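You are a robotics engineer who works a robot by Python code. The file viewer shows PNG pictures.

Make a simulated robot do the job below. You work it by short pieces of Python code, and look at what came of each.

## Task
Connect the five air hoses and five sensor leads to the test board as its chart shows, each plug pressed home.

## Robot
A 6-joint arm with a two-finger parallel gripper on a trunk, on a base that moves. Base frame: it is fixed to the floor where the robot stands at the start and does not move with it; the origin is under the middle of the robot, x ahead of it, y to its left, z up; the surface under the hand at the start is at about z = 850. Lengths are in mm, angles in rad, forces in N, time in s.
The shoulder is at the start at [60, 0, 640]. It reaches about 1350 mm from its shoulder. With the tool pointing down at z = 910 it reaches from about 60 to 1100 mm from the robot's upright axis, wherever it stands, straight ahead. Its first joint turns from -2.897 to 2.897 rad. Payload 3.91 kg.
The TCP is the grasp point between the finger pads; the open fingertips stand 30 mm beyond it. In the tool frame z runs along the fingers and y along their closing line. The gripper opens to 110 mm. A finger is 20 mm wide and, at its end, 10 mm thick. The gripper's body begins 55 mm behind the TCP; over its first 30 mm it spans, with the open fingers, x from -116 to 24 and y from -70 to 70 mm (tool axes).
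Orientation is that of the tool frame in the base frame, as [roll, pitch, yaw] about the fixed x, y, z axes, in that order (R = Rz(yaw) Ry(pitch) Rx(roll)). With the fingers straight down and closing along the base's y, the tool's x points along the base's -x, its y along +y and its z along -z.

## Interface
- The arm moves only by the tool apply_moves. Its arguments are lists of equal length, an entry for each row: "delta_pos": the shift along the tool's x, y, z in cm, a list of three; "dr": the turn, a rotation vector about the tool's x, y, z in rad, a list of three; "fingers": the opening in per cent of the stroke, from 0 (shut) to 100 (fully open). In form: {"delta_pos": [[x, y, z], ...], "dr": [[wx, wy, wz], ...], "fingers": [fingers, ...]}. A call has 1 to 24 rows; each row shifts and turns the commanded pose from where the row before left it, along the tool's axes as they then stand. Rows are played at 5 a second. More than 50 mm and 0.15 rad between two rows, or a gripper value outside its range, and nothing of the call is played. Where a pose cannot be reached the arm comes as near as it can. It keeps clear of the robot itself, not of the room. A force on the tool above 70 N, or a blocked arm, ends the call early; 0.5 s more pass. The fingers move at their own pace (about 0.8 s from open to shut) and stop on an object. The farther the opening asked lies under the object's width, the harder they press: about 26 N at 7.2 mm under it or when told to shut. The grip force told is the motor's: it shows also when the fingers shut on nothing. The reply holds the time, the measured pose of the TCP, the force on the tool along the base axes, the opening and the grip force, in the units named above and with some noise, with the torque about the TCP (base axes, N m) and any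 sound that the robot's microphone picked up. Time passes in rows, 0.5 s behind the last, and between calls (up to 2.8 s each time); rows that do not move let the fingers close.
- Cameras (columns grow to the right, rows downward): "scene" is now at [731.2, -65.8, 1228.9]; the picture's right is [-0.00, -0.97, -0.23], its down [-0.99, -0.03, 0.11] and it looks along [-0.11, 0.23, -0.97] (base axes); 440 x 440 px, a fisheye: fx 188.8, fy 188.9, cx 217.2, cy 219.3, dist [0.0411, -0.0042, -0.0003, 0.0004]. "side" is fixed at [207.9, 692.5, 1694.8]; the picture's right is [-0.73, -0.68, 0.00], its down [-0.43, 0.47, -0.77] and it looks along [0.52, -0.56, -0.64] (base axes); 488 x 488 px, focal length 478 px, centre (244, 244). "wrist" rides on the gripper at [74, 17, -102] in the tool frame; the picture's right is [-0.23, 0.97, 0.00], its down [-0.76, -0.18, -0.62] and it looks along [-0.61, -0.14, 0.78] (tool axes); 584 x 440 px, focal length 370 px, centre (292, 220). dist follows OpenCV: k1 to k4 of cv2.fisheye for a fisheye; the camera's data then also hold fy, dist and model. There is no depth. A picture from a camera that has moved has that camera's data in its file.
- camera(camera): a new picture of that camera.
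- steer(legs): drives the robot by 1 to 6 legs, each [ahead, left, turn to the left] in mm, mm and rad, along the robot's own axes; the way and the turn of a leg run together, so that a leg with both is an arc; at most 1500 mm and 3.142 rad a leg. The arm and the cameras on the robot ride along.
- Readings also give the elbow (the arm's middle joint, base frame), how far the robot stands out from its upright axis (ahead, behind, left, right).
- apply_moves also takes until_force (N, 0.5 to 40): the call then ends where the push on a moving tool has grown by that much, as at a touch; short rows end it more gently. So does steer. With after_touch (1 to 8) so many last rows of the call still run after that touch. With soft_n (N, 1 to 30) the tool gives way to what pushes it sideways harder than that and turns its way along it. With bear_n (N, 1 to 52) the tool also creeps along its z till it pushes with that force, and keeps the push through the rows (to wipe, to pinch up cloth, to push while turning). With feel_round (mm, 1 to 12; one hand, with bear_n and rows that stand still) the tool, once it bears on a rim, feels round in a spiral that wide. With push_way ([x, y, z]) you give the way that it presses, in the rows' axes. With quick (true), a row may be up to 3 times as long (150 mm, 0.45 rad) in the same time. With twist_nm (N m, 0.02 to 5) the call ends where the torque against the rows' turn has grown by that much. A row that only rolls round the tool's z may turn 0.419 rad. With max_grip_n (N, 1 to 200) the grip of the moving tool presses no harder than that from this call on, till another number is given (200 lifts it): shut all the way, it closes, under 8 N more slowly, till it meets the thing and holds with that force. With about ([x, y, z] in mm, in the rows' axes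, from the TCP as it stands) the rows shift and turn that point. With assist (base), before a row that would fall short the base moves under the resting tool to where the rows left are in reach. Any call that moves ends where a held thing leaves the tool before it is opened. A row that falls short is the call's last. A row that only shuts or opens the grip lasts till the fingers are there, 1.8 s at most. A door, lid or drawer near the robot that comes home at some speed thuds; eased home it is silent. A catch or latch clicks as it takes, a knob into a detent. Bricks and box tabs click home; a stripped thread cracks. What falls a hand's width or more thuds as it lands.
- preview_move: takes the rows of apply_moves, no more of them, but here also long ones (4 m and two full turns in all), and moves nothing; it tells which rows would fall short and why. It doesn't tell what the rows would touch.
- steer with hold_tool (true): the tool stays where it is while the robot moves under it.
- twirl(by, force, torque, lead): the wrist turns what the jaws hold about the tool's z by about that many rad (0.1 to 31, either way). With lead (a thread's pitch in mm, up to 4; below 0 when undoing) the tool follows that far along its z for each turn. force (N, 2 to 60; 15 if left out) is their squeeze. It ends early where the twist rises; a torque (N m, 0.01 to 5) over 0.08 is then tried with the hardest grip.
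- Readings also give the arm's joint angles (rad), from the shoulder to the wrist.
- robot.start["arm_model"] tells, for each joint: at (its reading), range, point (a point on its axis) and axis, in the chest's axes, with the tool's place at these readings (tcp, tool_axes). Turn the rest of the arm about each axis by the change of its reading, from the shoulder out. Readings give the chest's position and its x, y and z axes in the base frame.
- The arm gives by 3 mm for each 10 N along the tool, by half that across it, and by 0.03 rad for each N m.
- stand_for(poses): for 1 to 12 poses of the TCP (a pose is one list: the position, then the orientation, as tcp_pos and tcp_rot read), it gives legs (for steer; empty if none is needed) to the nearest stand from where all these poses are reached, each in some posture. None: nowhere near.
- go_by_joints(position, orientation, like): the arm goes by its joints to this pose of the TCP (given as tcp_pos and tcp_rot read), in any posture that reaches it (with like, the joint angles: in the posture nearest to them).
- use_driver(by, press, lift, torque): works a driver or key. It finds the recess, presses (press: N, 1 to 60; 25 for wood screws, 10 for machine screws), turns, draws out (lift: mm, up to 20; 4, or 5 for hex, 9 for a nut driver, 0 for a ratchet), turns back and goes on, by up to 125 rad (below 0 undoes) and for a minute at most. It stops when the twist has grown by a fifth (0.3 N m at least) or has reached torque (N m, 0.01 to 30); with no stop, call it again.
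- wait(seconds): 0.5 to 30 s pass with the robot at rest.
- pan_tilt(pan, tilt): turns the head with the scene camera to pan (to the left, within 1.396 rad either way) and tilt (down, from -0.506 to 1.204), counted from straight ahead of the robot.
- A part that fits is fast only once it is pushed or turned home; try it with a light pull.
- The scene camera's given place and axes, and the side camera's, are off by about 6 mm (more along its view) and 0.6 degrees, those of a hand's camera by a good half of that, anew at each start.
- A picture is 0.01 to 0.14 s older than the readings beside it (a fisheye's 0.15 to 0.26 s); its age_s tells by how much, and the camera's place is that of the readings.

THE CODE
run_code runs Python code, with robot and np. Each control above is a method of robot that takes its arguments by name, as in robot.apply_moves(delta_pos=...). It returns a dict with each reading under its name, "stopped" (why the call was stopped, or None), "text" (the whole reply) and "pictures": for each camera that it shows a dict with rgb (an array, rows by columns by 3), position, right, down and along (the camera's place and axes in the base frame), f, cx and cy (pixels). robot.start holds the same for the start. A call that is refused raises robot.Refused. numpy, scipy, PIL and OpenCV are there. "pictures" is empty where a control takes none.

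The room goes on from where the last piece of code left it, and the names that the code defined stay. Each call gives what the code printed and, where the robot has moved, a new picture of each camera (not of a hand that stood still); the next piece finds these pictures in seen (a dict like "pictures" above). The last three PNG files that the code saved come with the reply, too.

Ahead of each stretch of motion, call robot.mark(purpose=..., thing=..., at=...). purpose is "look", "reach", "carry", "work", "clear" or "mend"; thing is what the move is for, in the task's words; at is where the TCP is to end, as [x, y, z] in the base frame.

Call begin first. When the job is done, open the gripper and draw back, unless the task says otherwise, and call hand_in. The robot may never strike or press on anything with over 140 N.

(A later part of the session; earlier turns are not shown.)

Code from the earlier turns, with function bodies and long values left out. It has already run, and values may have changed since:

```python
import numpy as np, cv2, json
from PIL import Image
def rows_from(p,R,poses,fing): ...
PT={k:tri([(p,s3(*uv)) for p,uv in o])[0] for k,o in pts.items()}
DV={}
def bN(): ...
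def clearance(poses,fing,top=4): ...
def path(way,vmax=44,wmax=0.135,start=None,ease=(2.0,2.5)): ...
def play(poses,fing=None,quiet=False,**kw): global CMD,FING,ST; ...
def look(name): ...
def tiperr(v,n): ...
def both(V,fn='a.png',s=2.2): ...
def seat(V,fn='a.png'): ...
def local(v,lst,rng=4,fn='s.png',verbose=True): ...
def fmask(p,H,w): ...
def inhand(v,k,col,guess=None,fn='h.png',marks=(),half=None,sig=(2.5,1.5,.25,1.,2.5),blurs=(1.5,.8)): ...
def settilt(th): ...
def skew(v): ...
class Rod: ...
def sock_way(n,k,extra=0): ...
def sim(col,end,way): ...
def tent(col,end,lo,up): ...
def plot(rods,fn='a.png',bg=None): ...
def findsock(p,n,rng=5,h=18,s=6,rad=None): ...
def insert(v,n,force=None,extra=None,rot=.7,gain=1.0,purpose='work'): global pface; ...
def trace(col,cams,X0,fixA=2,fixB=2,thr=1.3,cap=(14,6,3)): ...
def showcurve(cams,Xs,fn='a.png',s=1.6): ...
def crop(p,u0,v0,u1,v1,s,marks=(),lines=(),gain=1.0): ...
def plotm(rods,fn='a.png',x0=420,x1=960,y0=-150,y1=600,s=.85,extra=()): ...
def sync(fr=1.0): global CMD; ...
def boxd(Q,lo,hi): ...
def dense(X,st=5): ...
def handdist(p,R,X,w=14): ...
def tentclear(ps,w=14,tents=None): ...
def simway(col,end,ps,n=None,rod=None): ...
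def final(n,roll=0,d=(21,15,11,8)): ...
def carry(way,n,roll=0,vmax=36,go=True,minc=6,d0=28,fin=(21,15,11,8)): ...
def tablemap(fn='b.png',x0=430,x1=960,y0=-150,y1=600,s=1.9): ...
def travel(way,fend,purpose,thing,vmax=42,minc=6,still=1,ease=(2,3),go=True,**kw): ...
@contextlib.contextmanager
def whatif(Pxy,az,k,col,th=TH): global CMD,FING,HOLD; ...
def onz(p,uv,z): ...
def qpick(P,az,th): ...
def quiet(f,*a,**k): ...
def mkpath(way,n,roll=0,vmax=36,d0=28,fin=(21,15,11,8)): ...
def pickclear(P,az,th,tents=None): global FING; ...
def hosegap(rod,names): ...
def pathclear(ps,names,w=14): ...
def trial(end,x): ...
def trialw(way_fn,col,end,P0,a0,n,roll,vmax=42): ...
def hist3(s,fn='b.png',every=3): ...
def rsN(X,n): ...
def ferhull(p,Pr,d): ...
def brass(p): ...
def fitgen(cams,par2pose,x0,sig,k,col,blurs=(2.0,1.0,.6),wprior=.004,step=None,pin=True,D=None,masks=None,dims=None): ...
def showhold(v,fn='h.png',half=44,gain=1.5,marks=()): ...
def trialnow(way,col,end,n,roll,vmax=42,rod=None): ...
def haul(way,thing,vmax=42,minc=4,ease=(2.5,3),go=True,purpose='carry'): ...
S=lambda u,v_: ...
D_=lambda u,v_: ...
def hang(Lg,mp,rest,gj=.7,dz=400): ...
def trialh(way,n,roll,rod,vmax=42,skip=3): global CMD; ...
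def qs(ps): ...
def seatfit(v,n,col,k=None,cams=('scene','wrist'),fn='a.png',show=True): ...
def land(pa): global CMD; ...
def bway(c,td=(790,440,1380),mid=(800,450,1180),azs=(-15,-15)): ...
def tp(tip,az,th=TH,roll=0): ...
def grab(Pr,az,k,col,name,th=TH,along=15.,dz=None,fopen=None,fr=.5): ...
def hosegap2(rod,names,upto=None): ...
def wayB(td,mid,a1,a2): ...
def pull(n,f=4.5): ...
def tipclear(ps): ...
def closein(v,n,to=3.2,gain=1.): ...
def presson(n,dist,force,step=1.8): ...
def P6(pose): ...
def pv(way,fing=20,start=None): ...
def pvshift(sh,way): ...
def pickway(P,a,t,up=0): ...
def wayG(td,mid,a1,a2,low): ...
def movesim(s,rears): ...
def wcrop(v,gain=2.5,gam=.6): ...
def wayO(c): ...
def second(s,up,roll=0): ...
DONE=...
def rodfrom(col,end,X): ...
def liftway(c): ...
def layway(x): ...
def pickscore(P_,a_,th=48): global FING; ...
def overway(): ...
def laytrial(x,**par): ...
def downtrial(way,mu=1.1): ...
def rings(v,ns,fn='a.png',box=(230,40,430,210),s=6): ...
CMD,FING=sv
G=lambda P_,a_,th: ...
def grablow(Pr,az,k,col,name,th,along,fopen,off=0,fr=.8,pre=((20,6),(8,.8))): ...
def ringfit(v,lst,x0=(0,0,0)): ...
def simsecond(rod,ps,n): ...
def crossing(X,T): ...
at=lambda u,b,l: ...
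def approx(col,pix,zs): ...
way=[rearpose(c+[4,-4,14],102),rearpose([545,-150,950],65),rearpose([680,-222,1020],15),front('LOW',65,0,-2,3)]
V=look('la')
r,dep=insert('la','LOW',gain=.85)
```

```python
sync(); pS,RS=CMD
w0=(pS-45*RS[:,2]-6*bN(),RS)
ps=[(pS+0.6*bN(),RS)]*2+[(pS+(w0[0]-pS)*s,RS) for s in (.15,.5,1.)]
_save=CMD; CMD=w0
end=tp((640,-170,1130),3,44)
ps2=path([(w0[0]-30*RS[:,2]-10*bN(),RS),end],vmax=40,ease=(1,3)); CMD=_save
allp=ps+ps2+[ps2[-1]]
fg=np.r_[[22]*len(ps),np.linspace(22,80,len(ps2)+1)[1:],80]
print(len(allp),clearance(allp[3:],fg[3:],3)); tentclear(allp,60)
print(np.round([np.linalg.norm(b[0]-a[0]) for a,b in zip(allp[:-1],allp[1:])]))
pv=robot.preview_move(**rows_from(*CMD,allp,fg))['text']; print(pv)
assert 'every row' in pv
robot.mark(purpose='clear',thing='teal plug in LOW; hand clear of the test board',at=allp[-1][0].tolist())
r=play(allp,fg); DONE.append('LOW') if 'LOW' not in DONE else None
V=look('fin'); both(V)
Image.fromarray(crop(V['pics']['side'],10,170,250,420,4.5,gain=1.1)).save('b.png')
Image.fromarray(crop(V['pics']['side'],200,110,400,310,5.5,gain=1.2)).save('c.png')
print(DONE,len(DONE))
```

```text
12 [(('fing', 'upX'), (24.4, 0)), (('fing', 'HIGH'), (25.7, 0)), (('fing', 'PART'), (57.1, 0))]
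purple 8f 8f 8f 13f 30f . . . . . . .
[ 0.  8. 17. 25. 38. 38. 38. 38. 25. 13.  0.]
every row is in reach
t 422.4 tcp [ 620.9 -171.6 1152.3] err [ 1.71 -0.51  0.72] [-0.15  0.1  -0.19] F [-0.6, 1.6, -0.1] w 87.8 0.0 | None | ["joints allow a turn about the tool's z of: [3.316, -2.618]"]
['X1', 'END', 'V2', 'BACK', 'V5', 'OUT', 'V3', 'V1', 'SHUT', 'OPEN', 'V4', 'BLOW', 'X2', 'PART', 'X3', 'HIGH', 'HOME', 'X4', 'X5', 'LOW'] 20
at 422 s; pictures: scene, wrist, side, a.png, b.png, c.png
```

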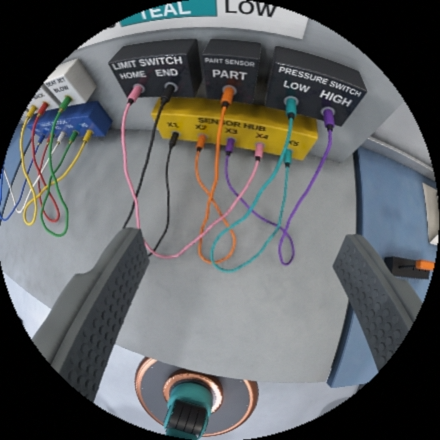

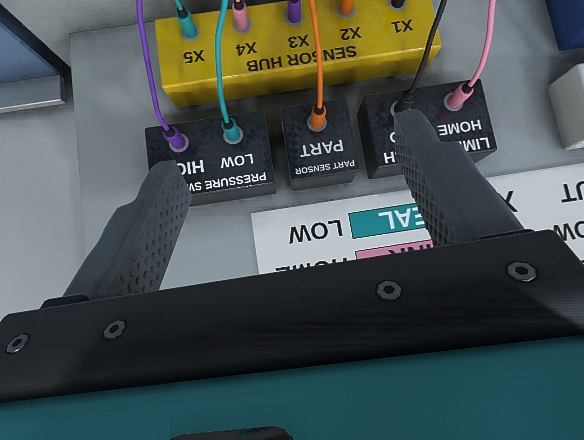

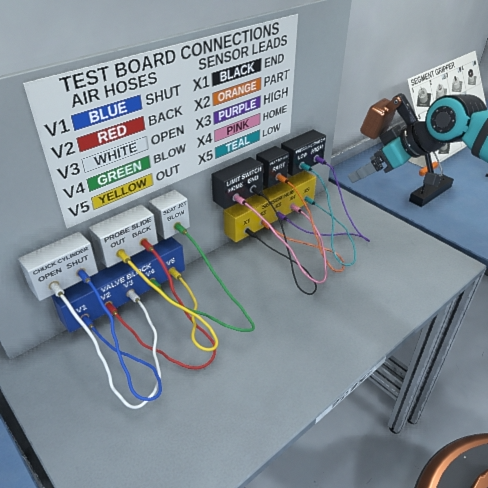

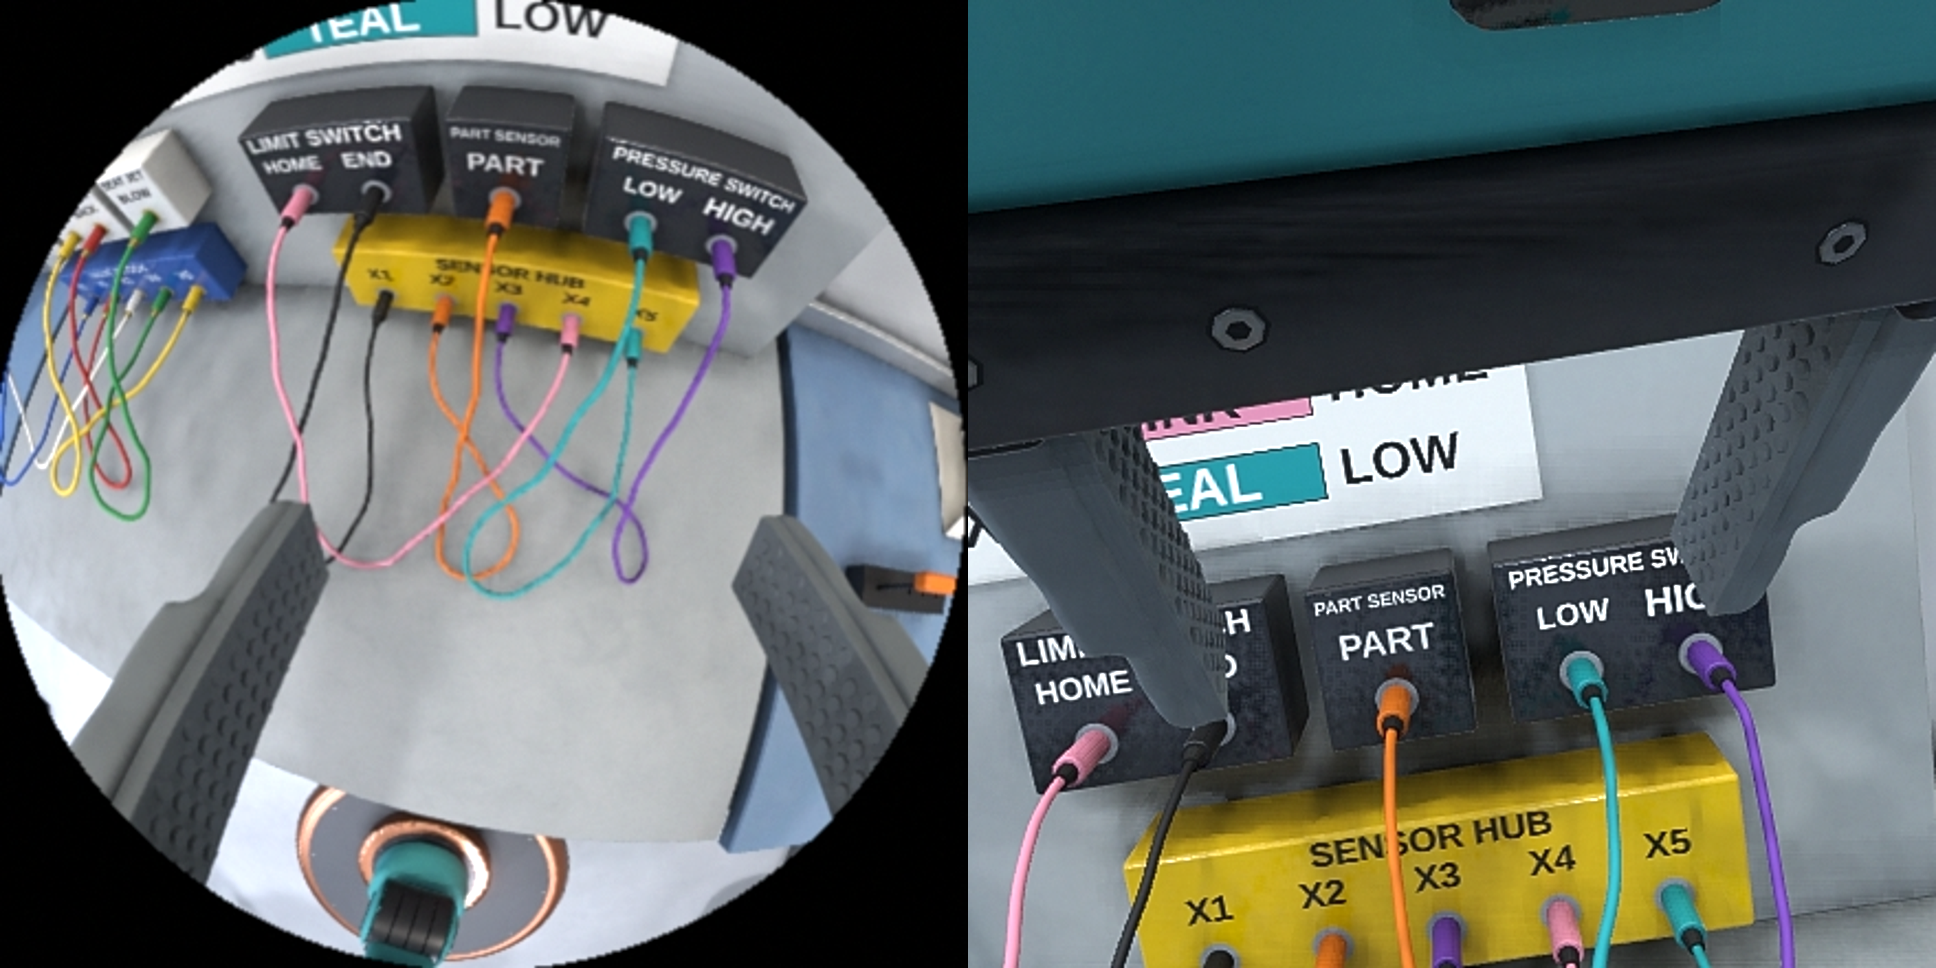

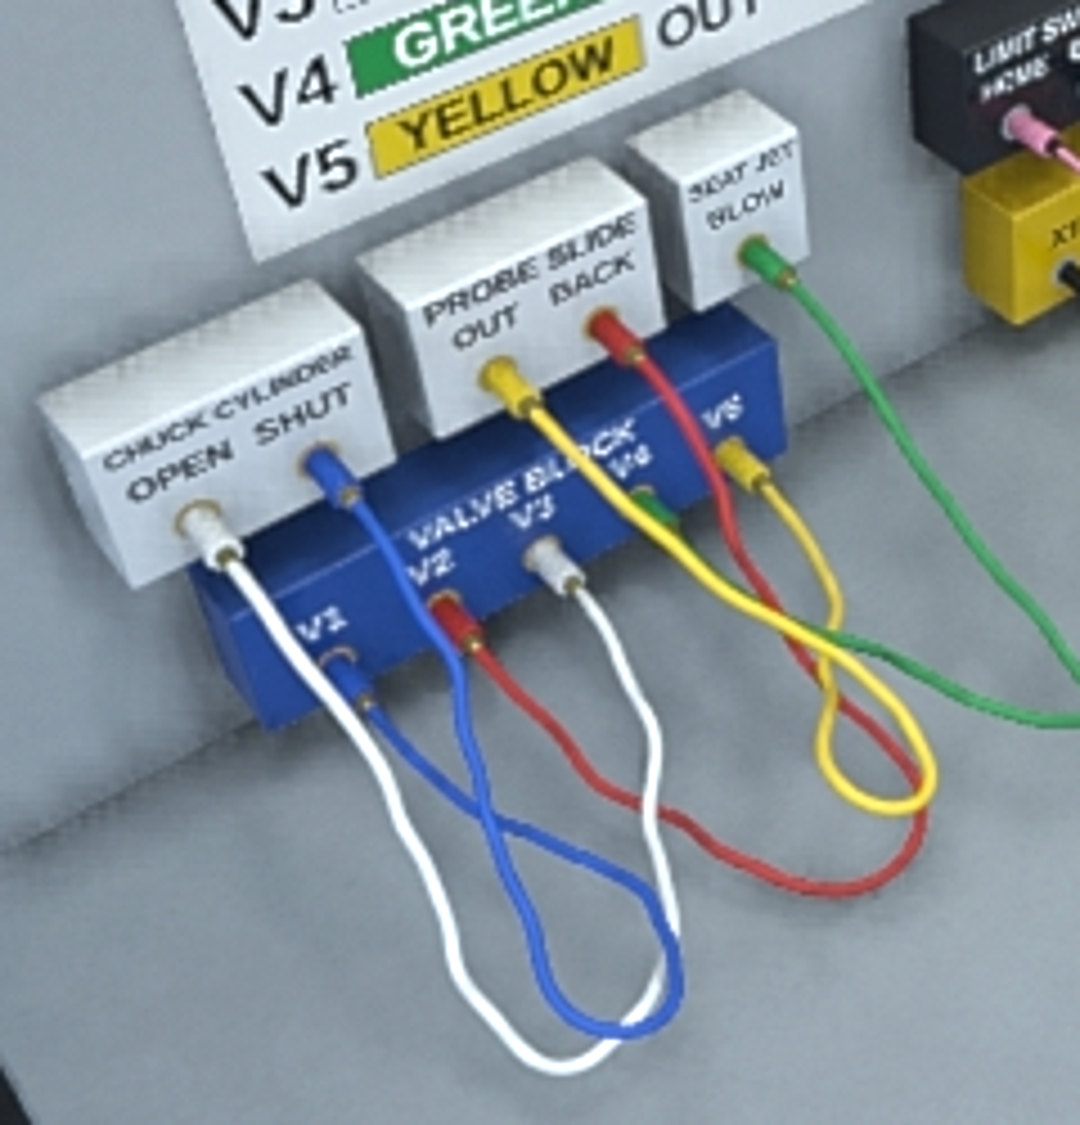

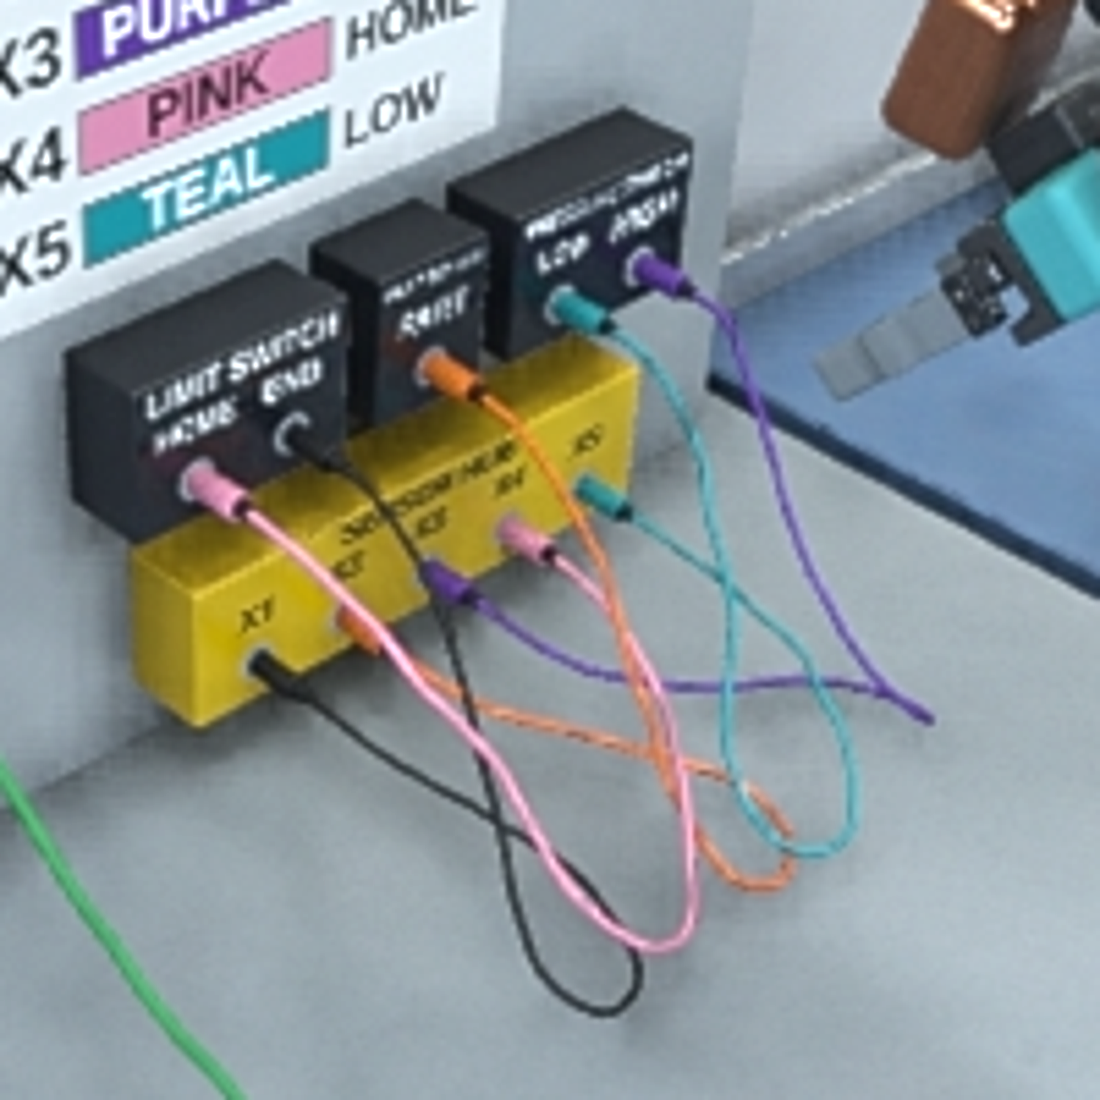

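```python
import cv2
P=[robot.camera(camera='side')['pictures']['side'] for _ in range(8)]
im=np.mean([p['rgb'].astype(float) for p in P],0); p=P[0]
def pj(X):
    d=np.array(X)-np.array(p['position']); z=d@np.array(p['along'])
    return np.array([p['cx']+p['f']*(d@np.array(p['right']))/z,p['cy']+p['f']*(d@np.array(p['down']))/z])
rows=[['OPEN','SHUT','OUT','BACK','BLOW'],['V1','V2','V3','V4','V5'],['HOME','END','PART','LOW','HIGH'],['X1','X2','X3','X4','X5']]
out=[]
for rw in rows:
    t=[]
    for n in rw:
        u=pj(PT[n]-12*bN()); s=8
        M=np.array([[s,0,144-s*u[0]],[0,s,144-s*u[1]]],float)
        c=cv2.warpAffine(im,M,(288,288),flags=cv2.INTER_CUBIC); c=np.clip(c*1.25,0,255).astype(np.uint8).copy()
        cv2.putText(c,n,(4,20),0,.7,(255,0,255),2); t.append(c)
    out.append(np.hstack(t))
Image.fromarray(np.vstack(out)).save('a.png')
S=np.mean([robot.camera(camera='scene')['pictures']['scene']['rgb'].astype(float) for _ in range(6)],0)
a=cv2.resize(S[50:170,0:130],None,fx=7,fy=7,interpolation=cv2.INTER_CUBIC); b=cv2.resize(S[60:180,110:360],None,fx=7,fy=7,interpolation=cv2.INTER_CUBIC)
Image.fromarray(np.clip(a*1.2,0,255).astype(np.uint8)).save('b.png'); Image.fromarray(np.clip(b*1.4,0,255).astype(np.uint8)).save('c.png')
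```

```text
at 422 s; pictures: a.png, b.png, c.png
```

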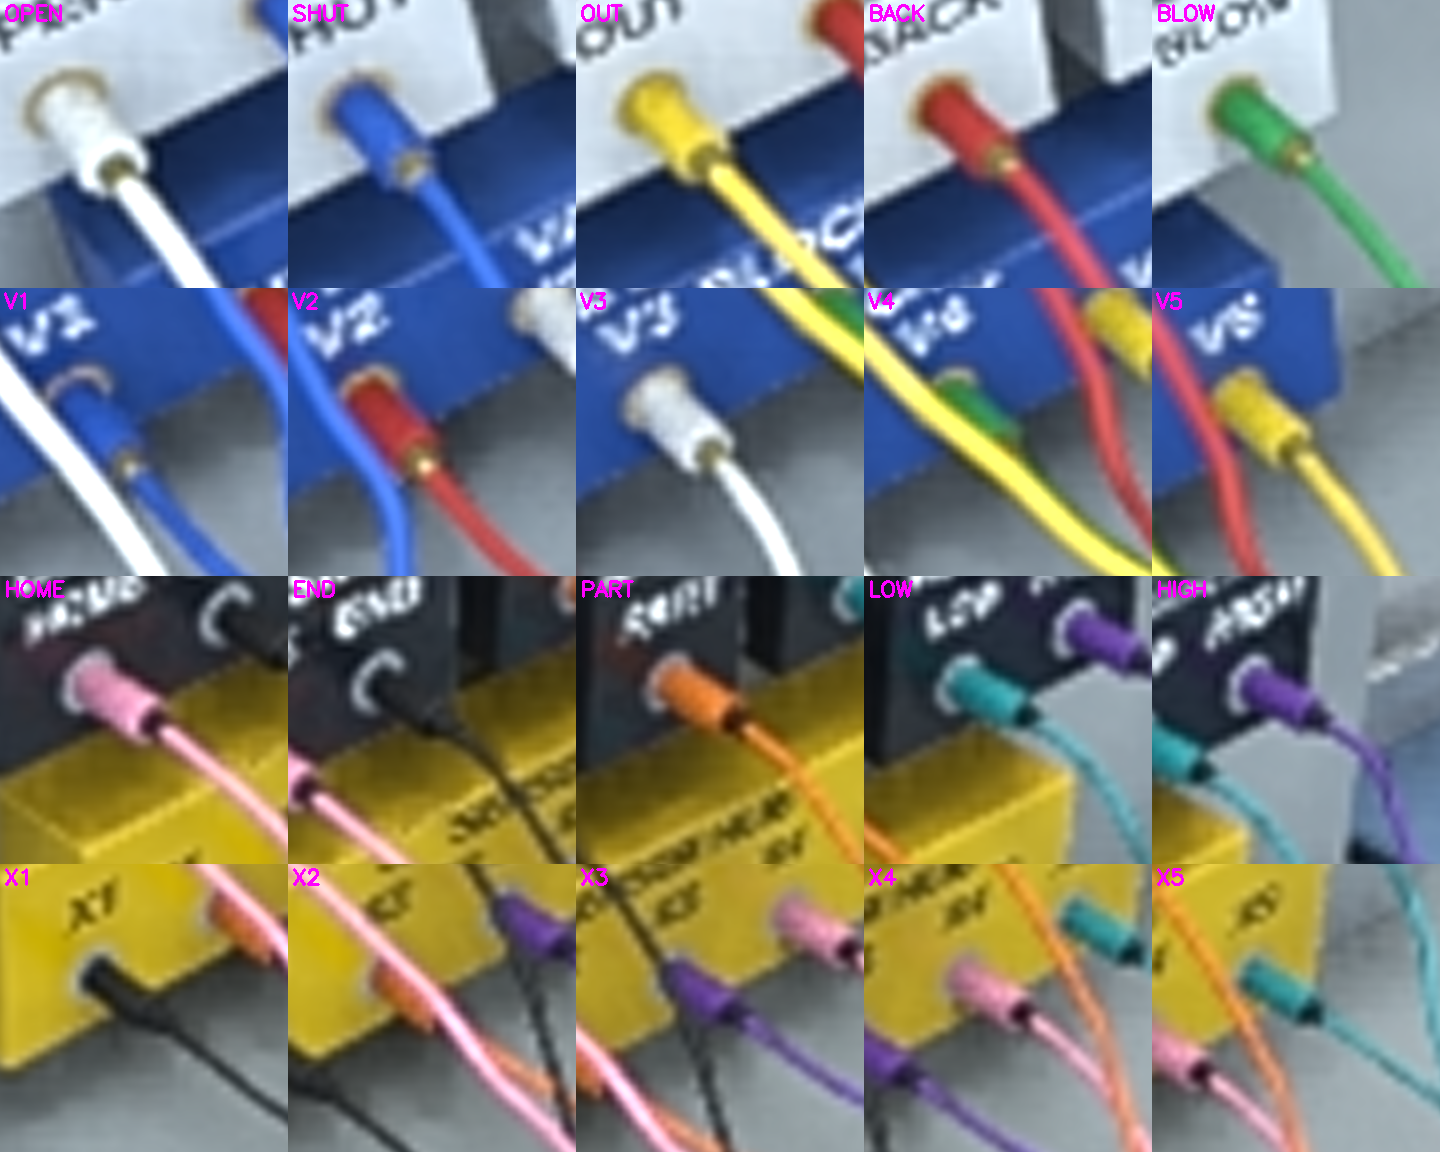

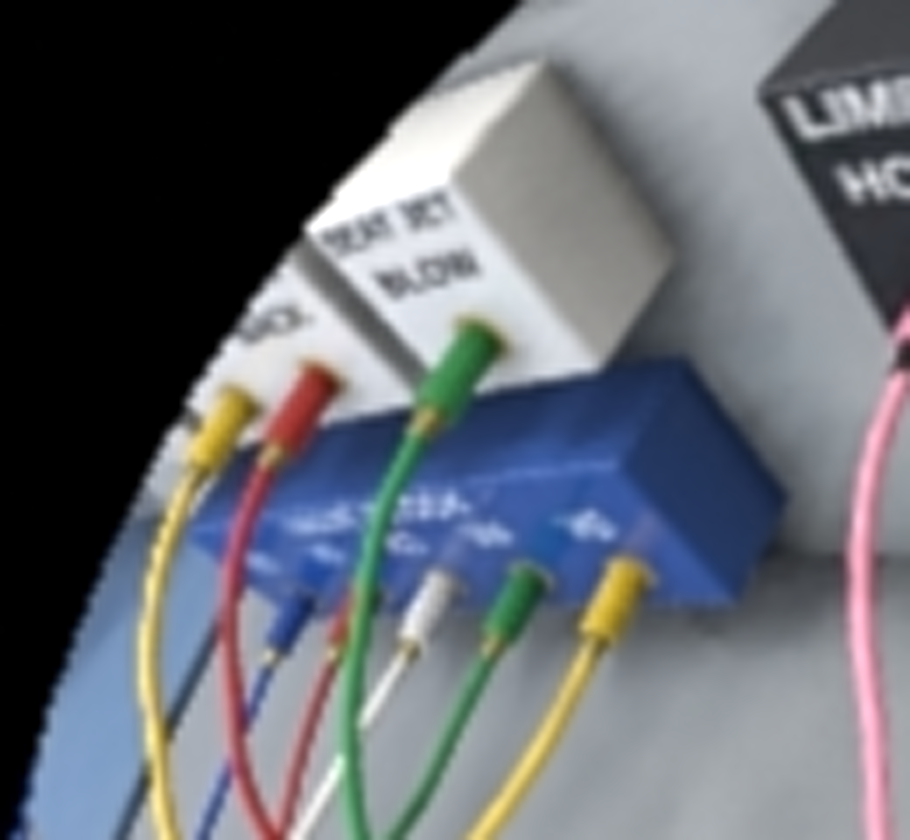

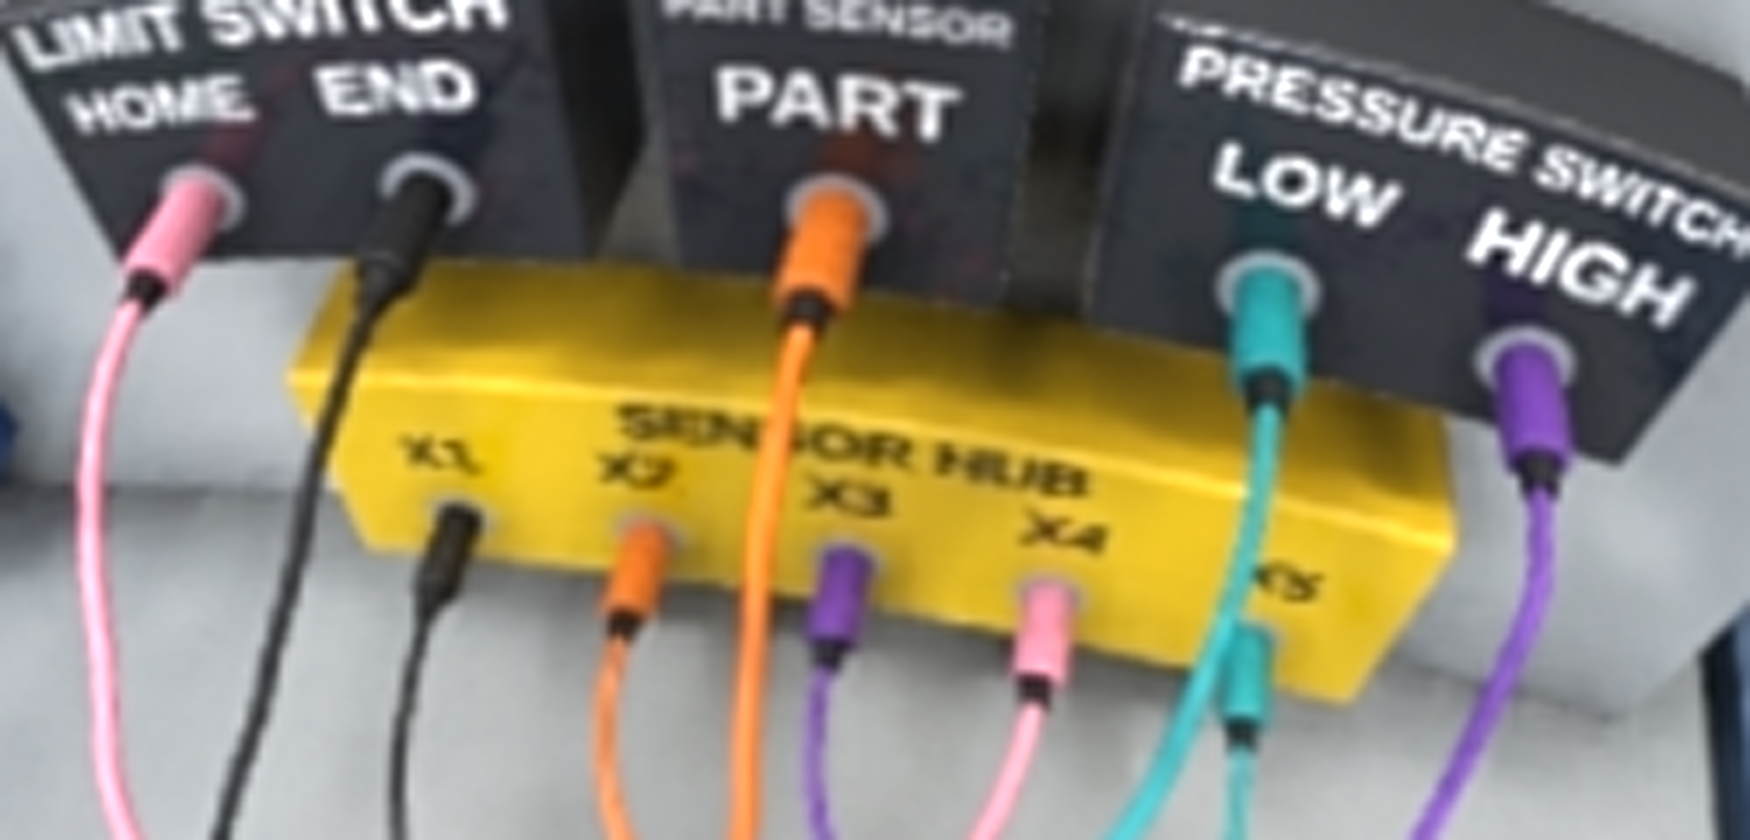

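Request:
hand_in()

```text
Handed in.
```

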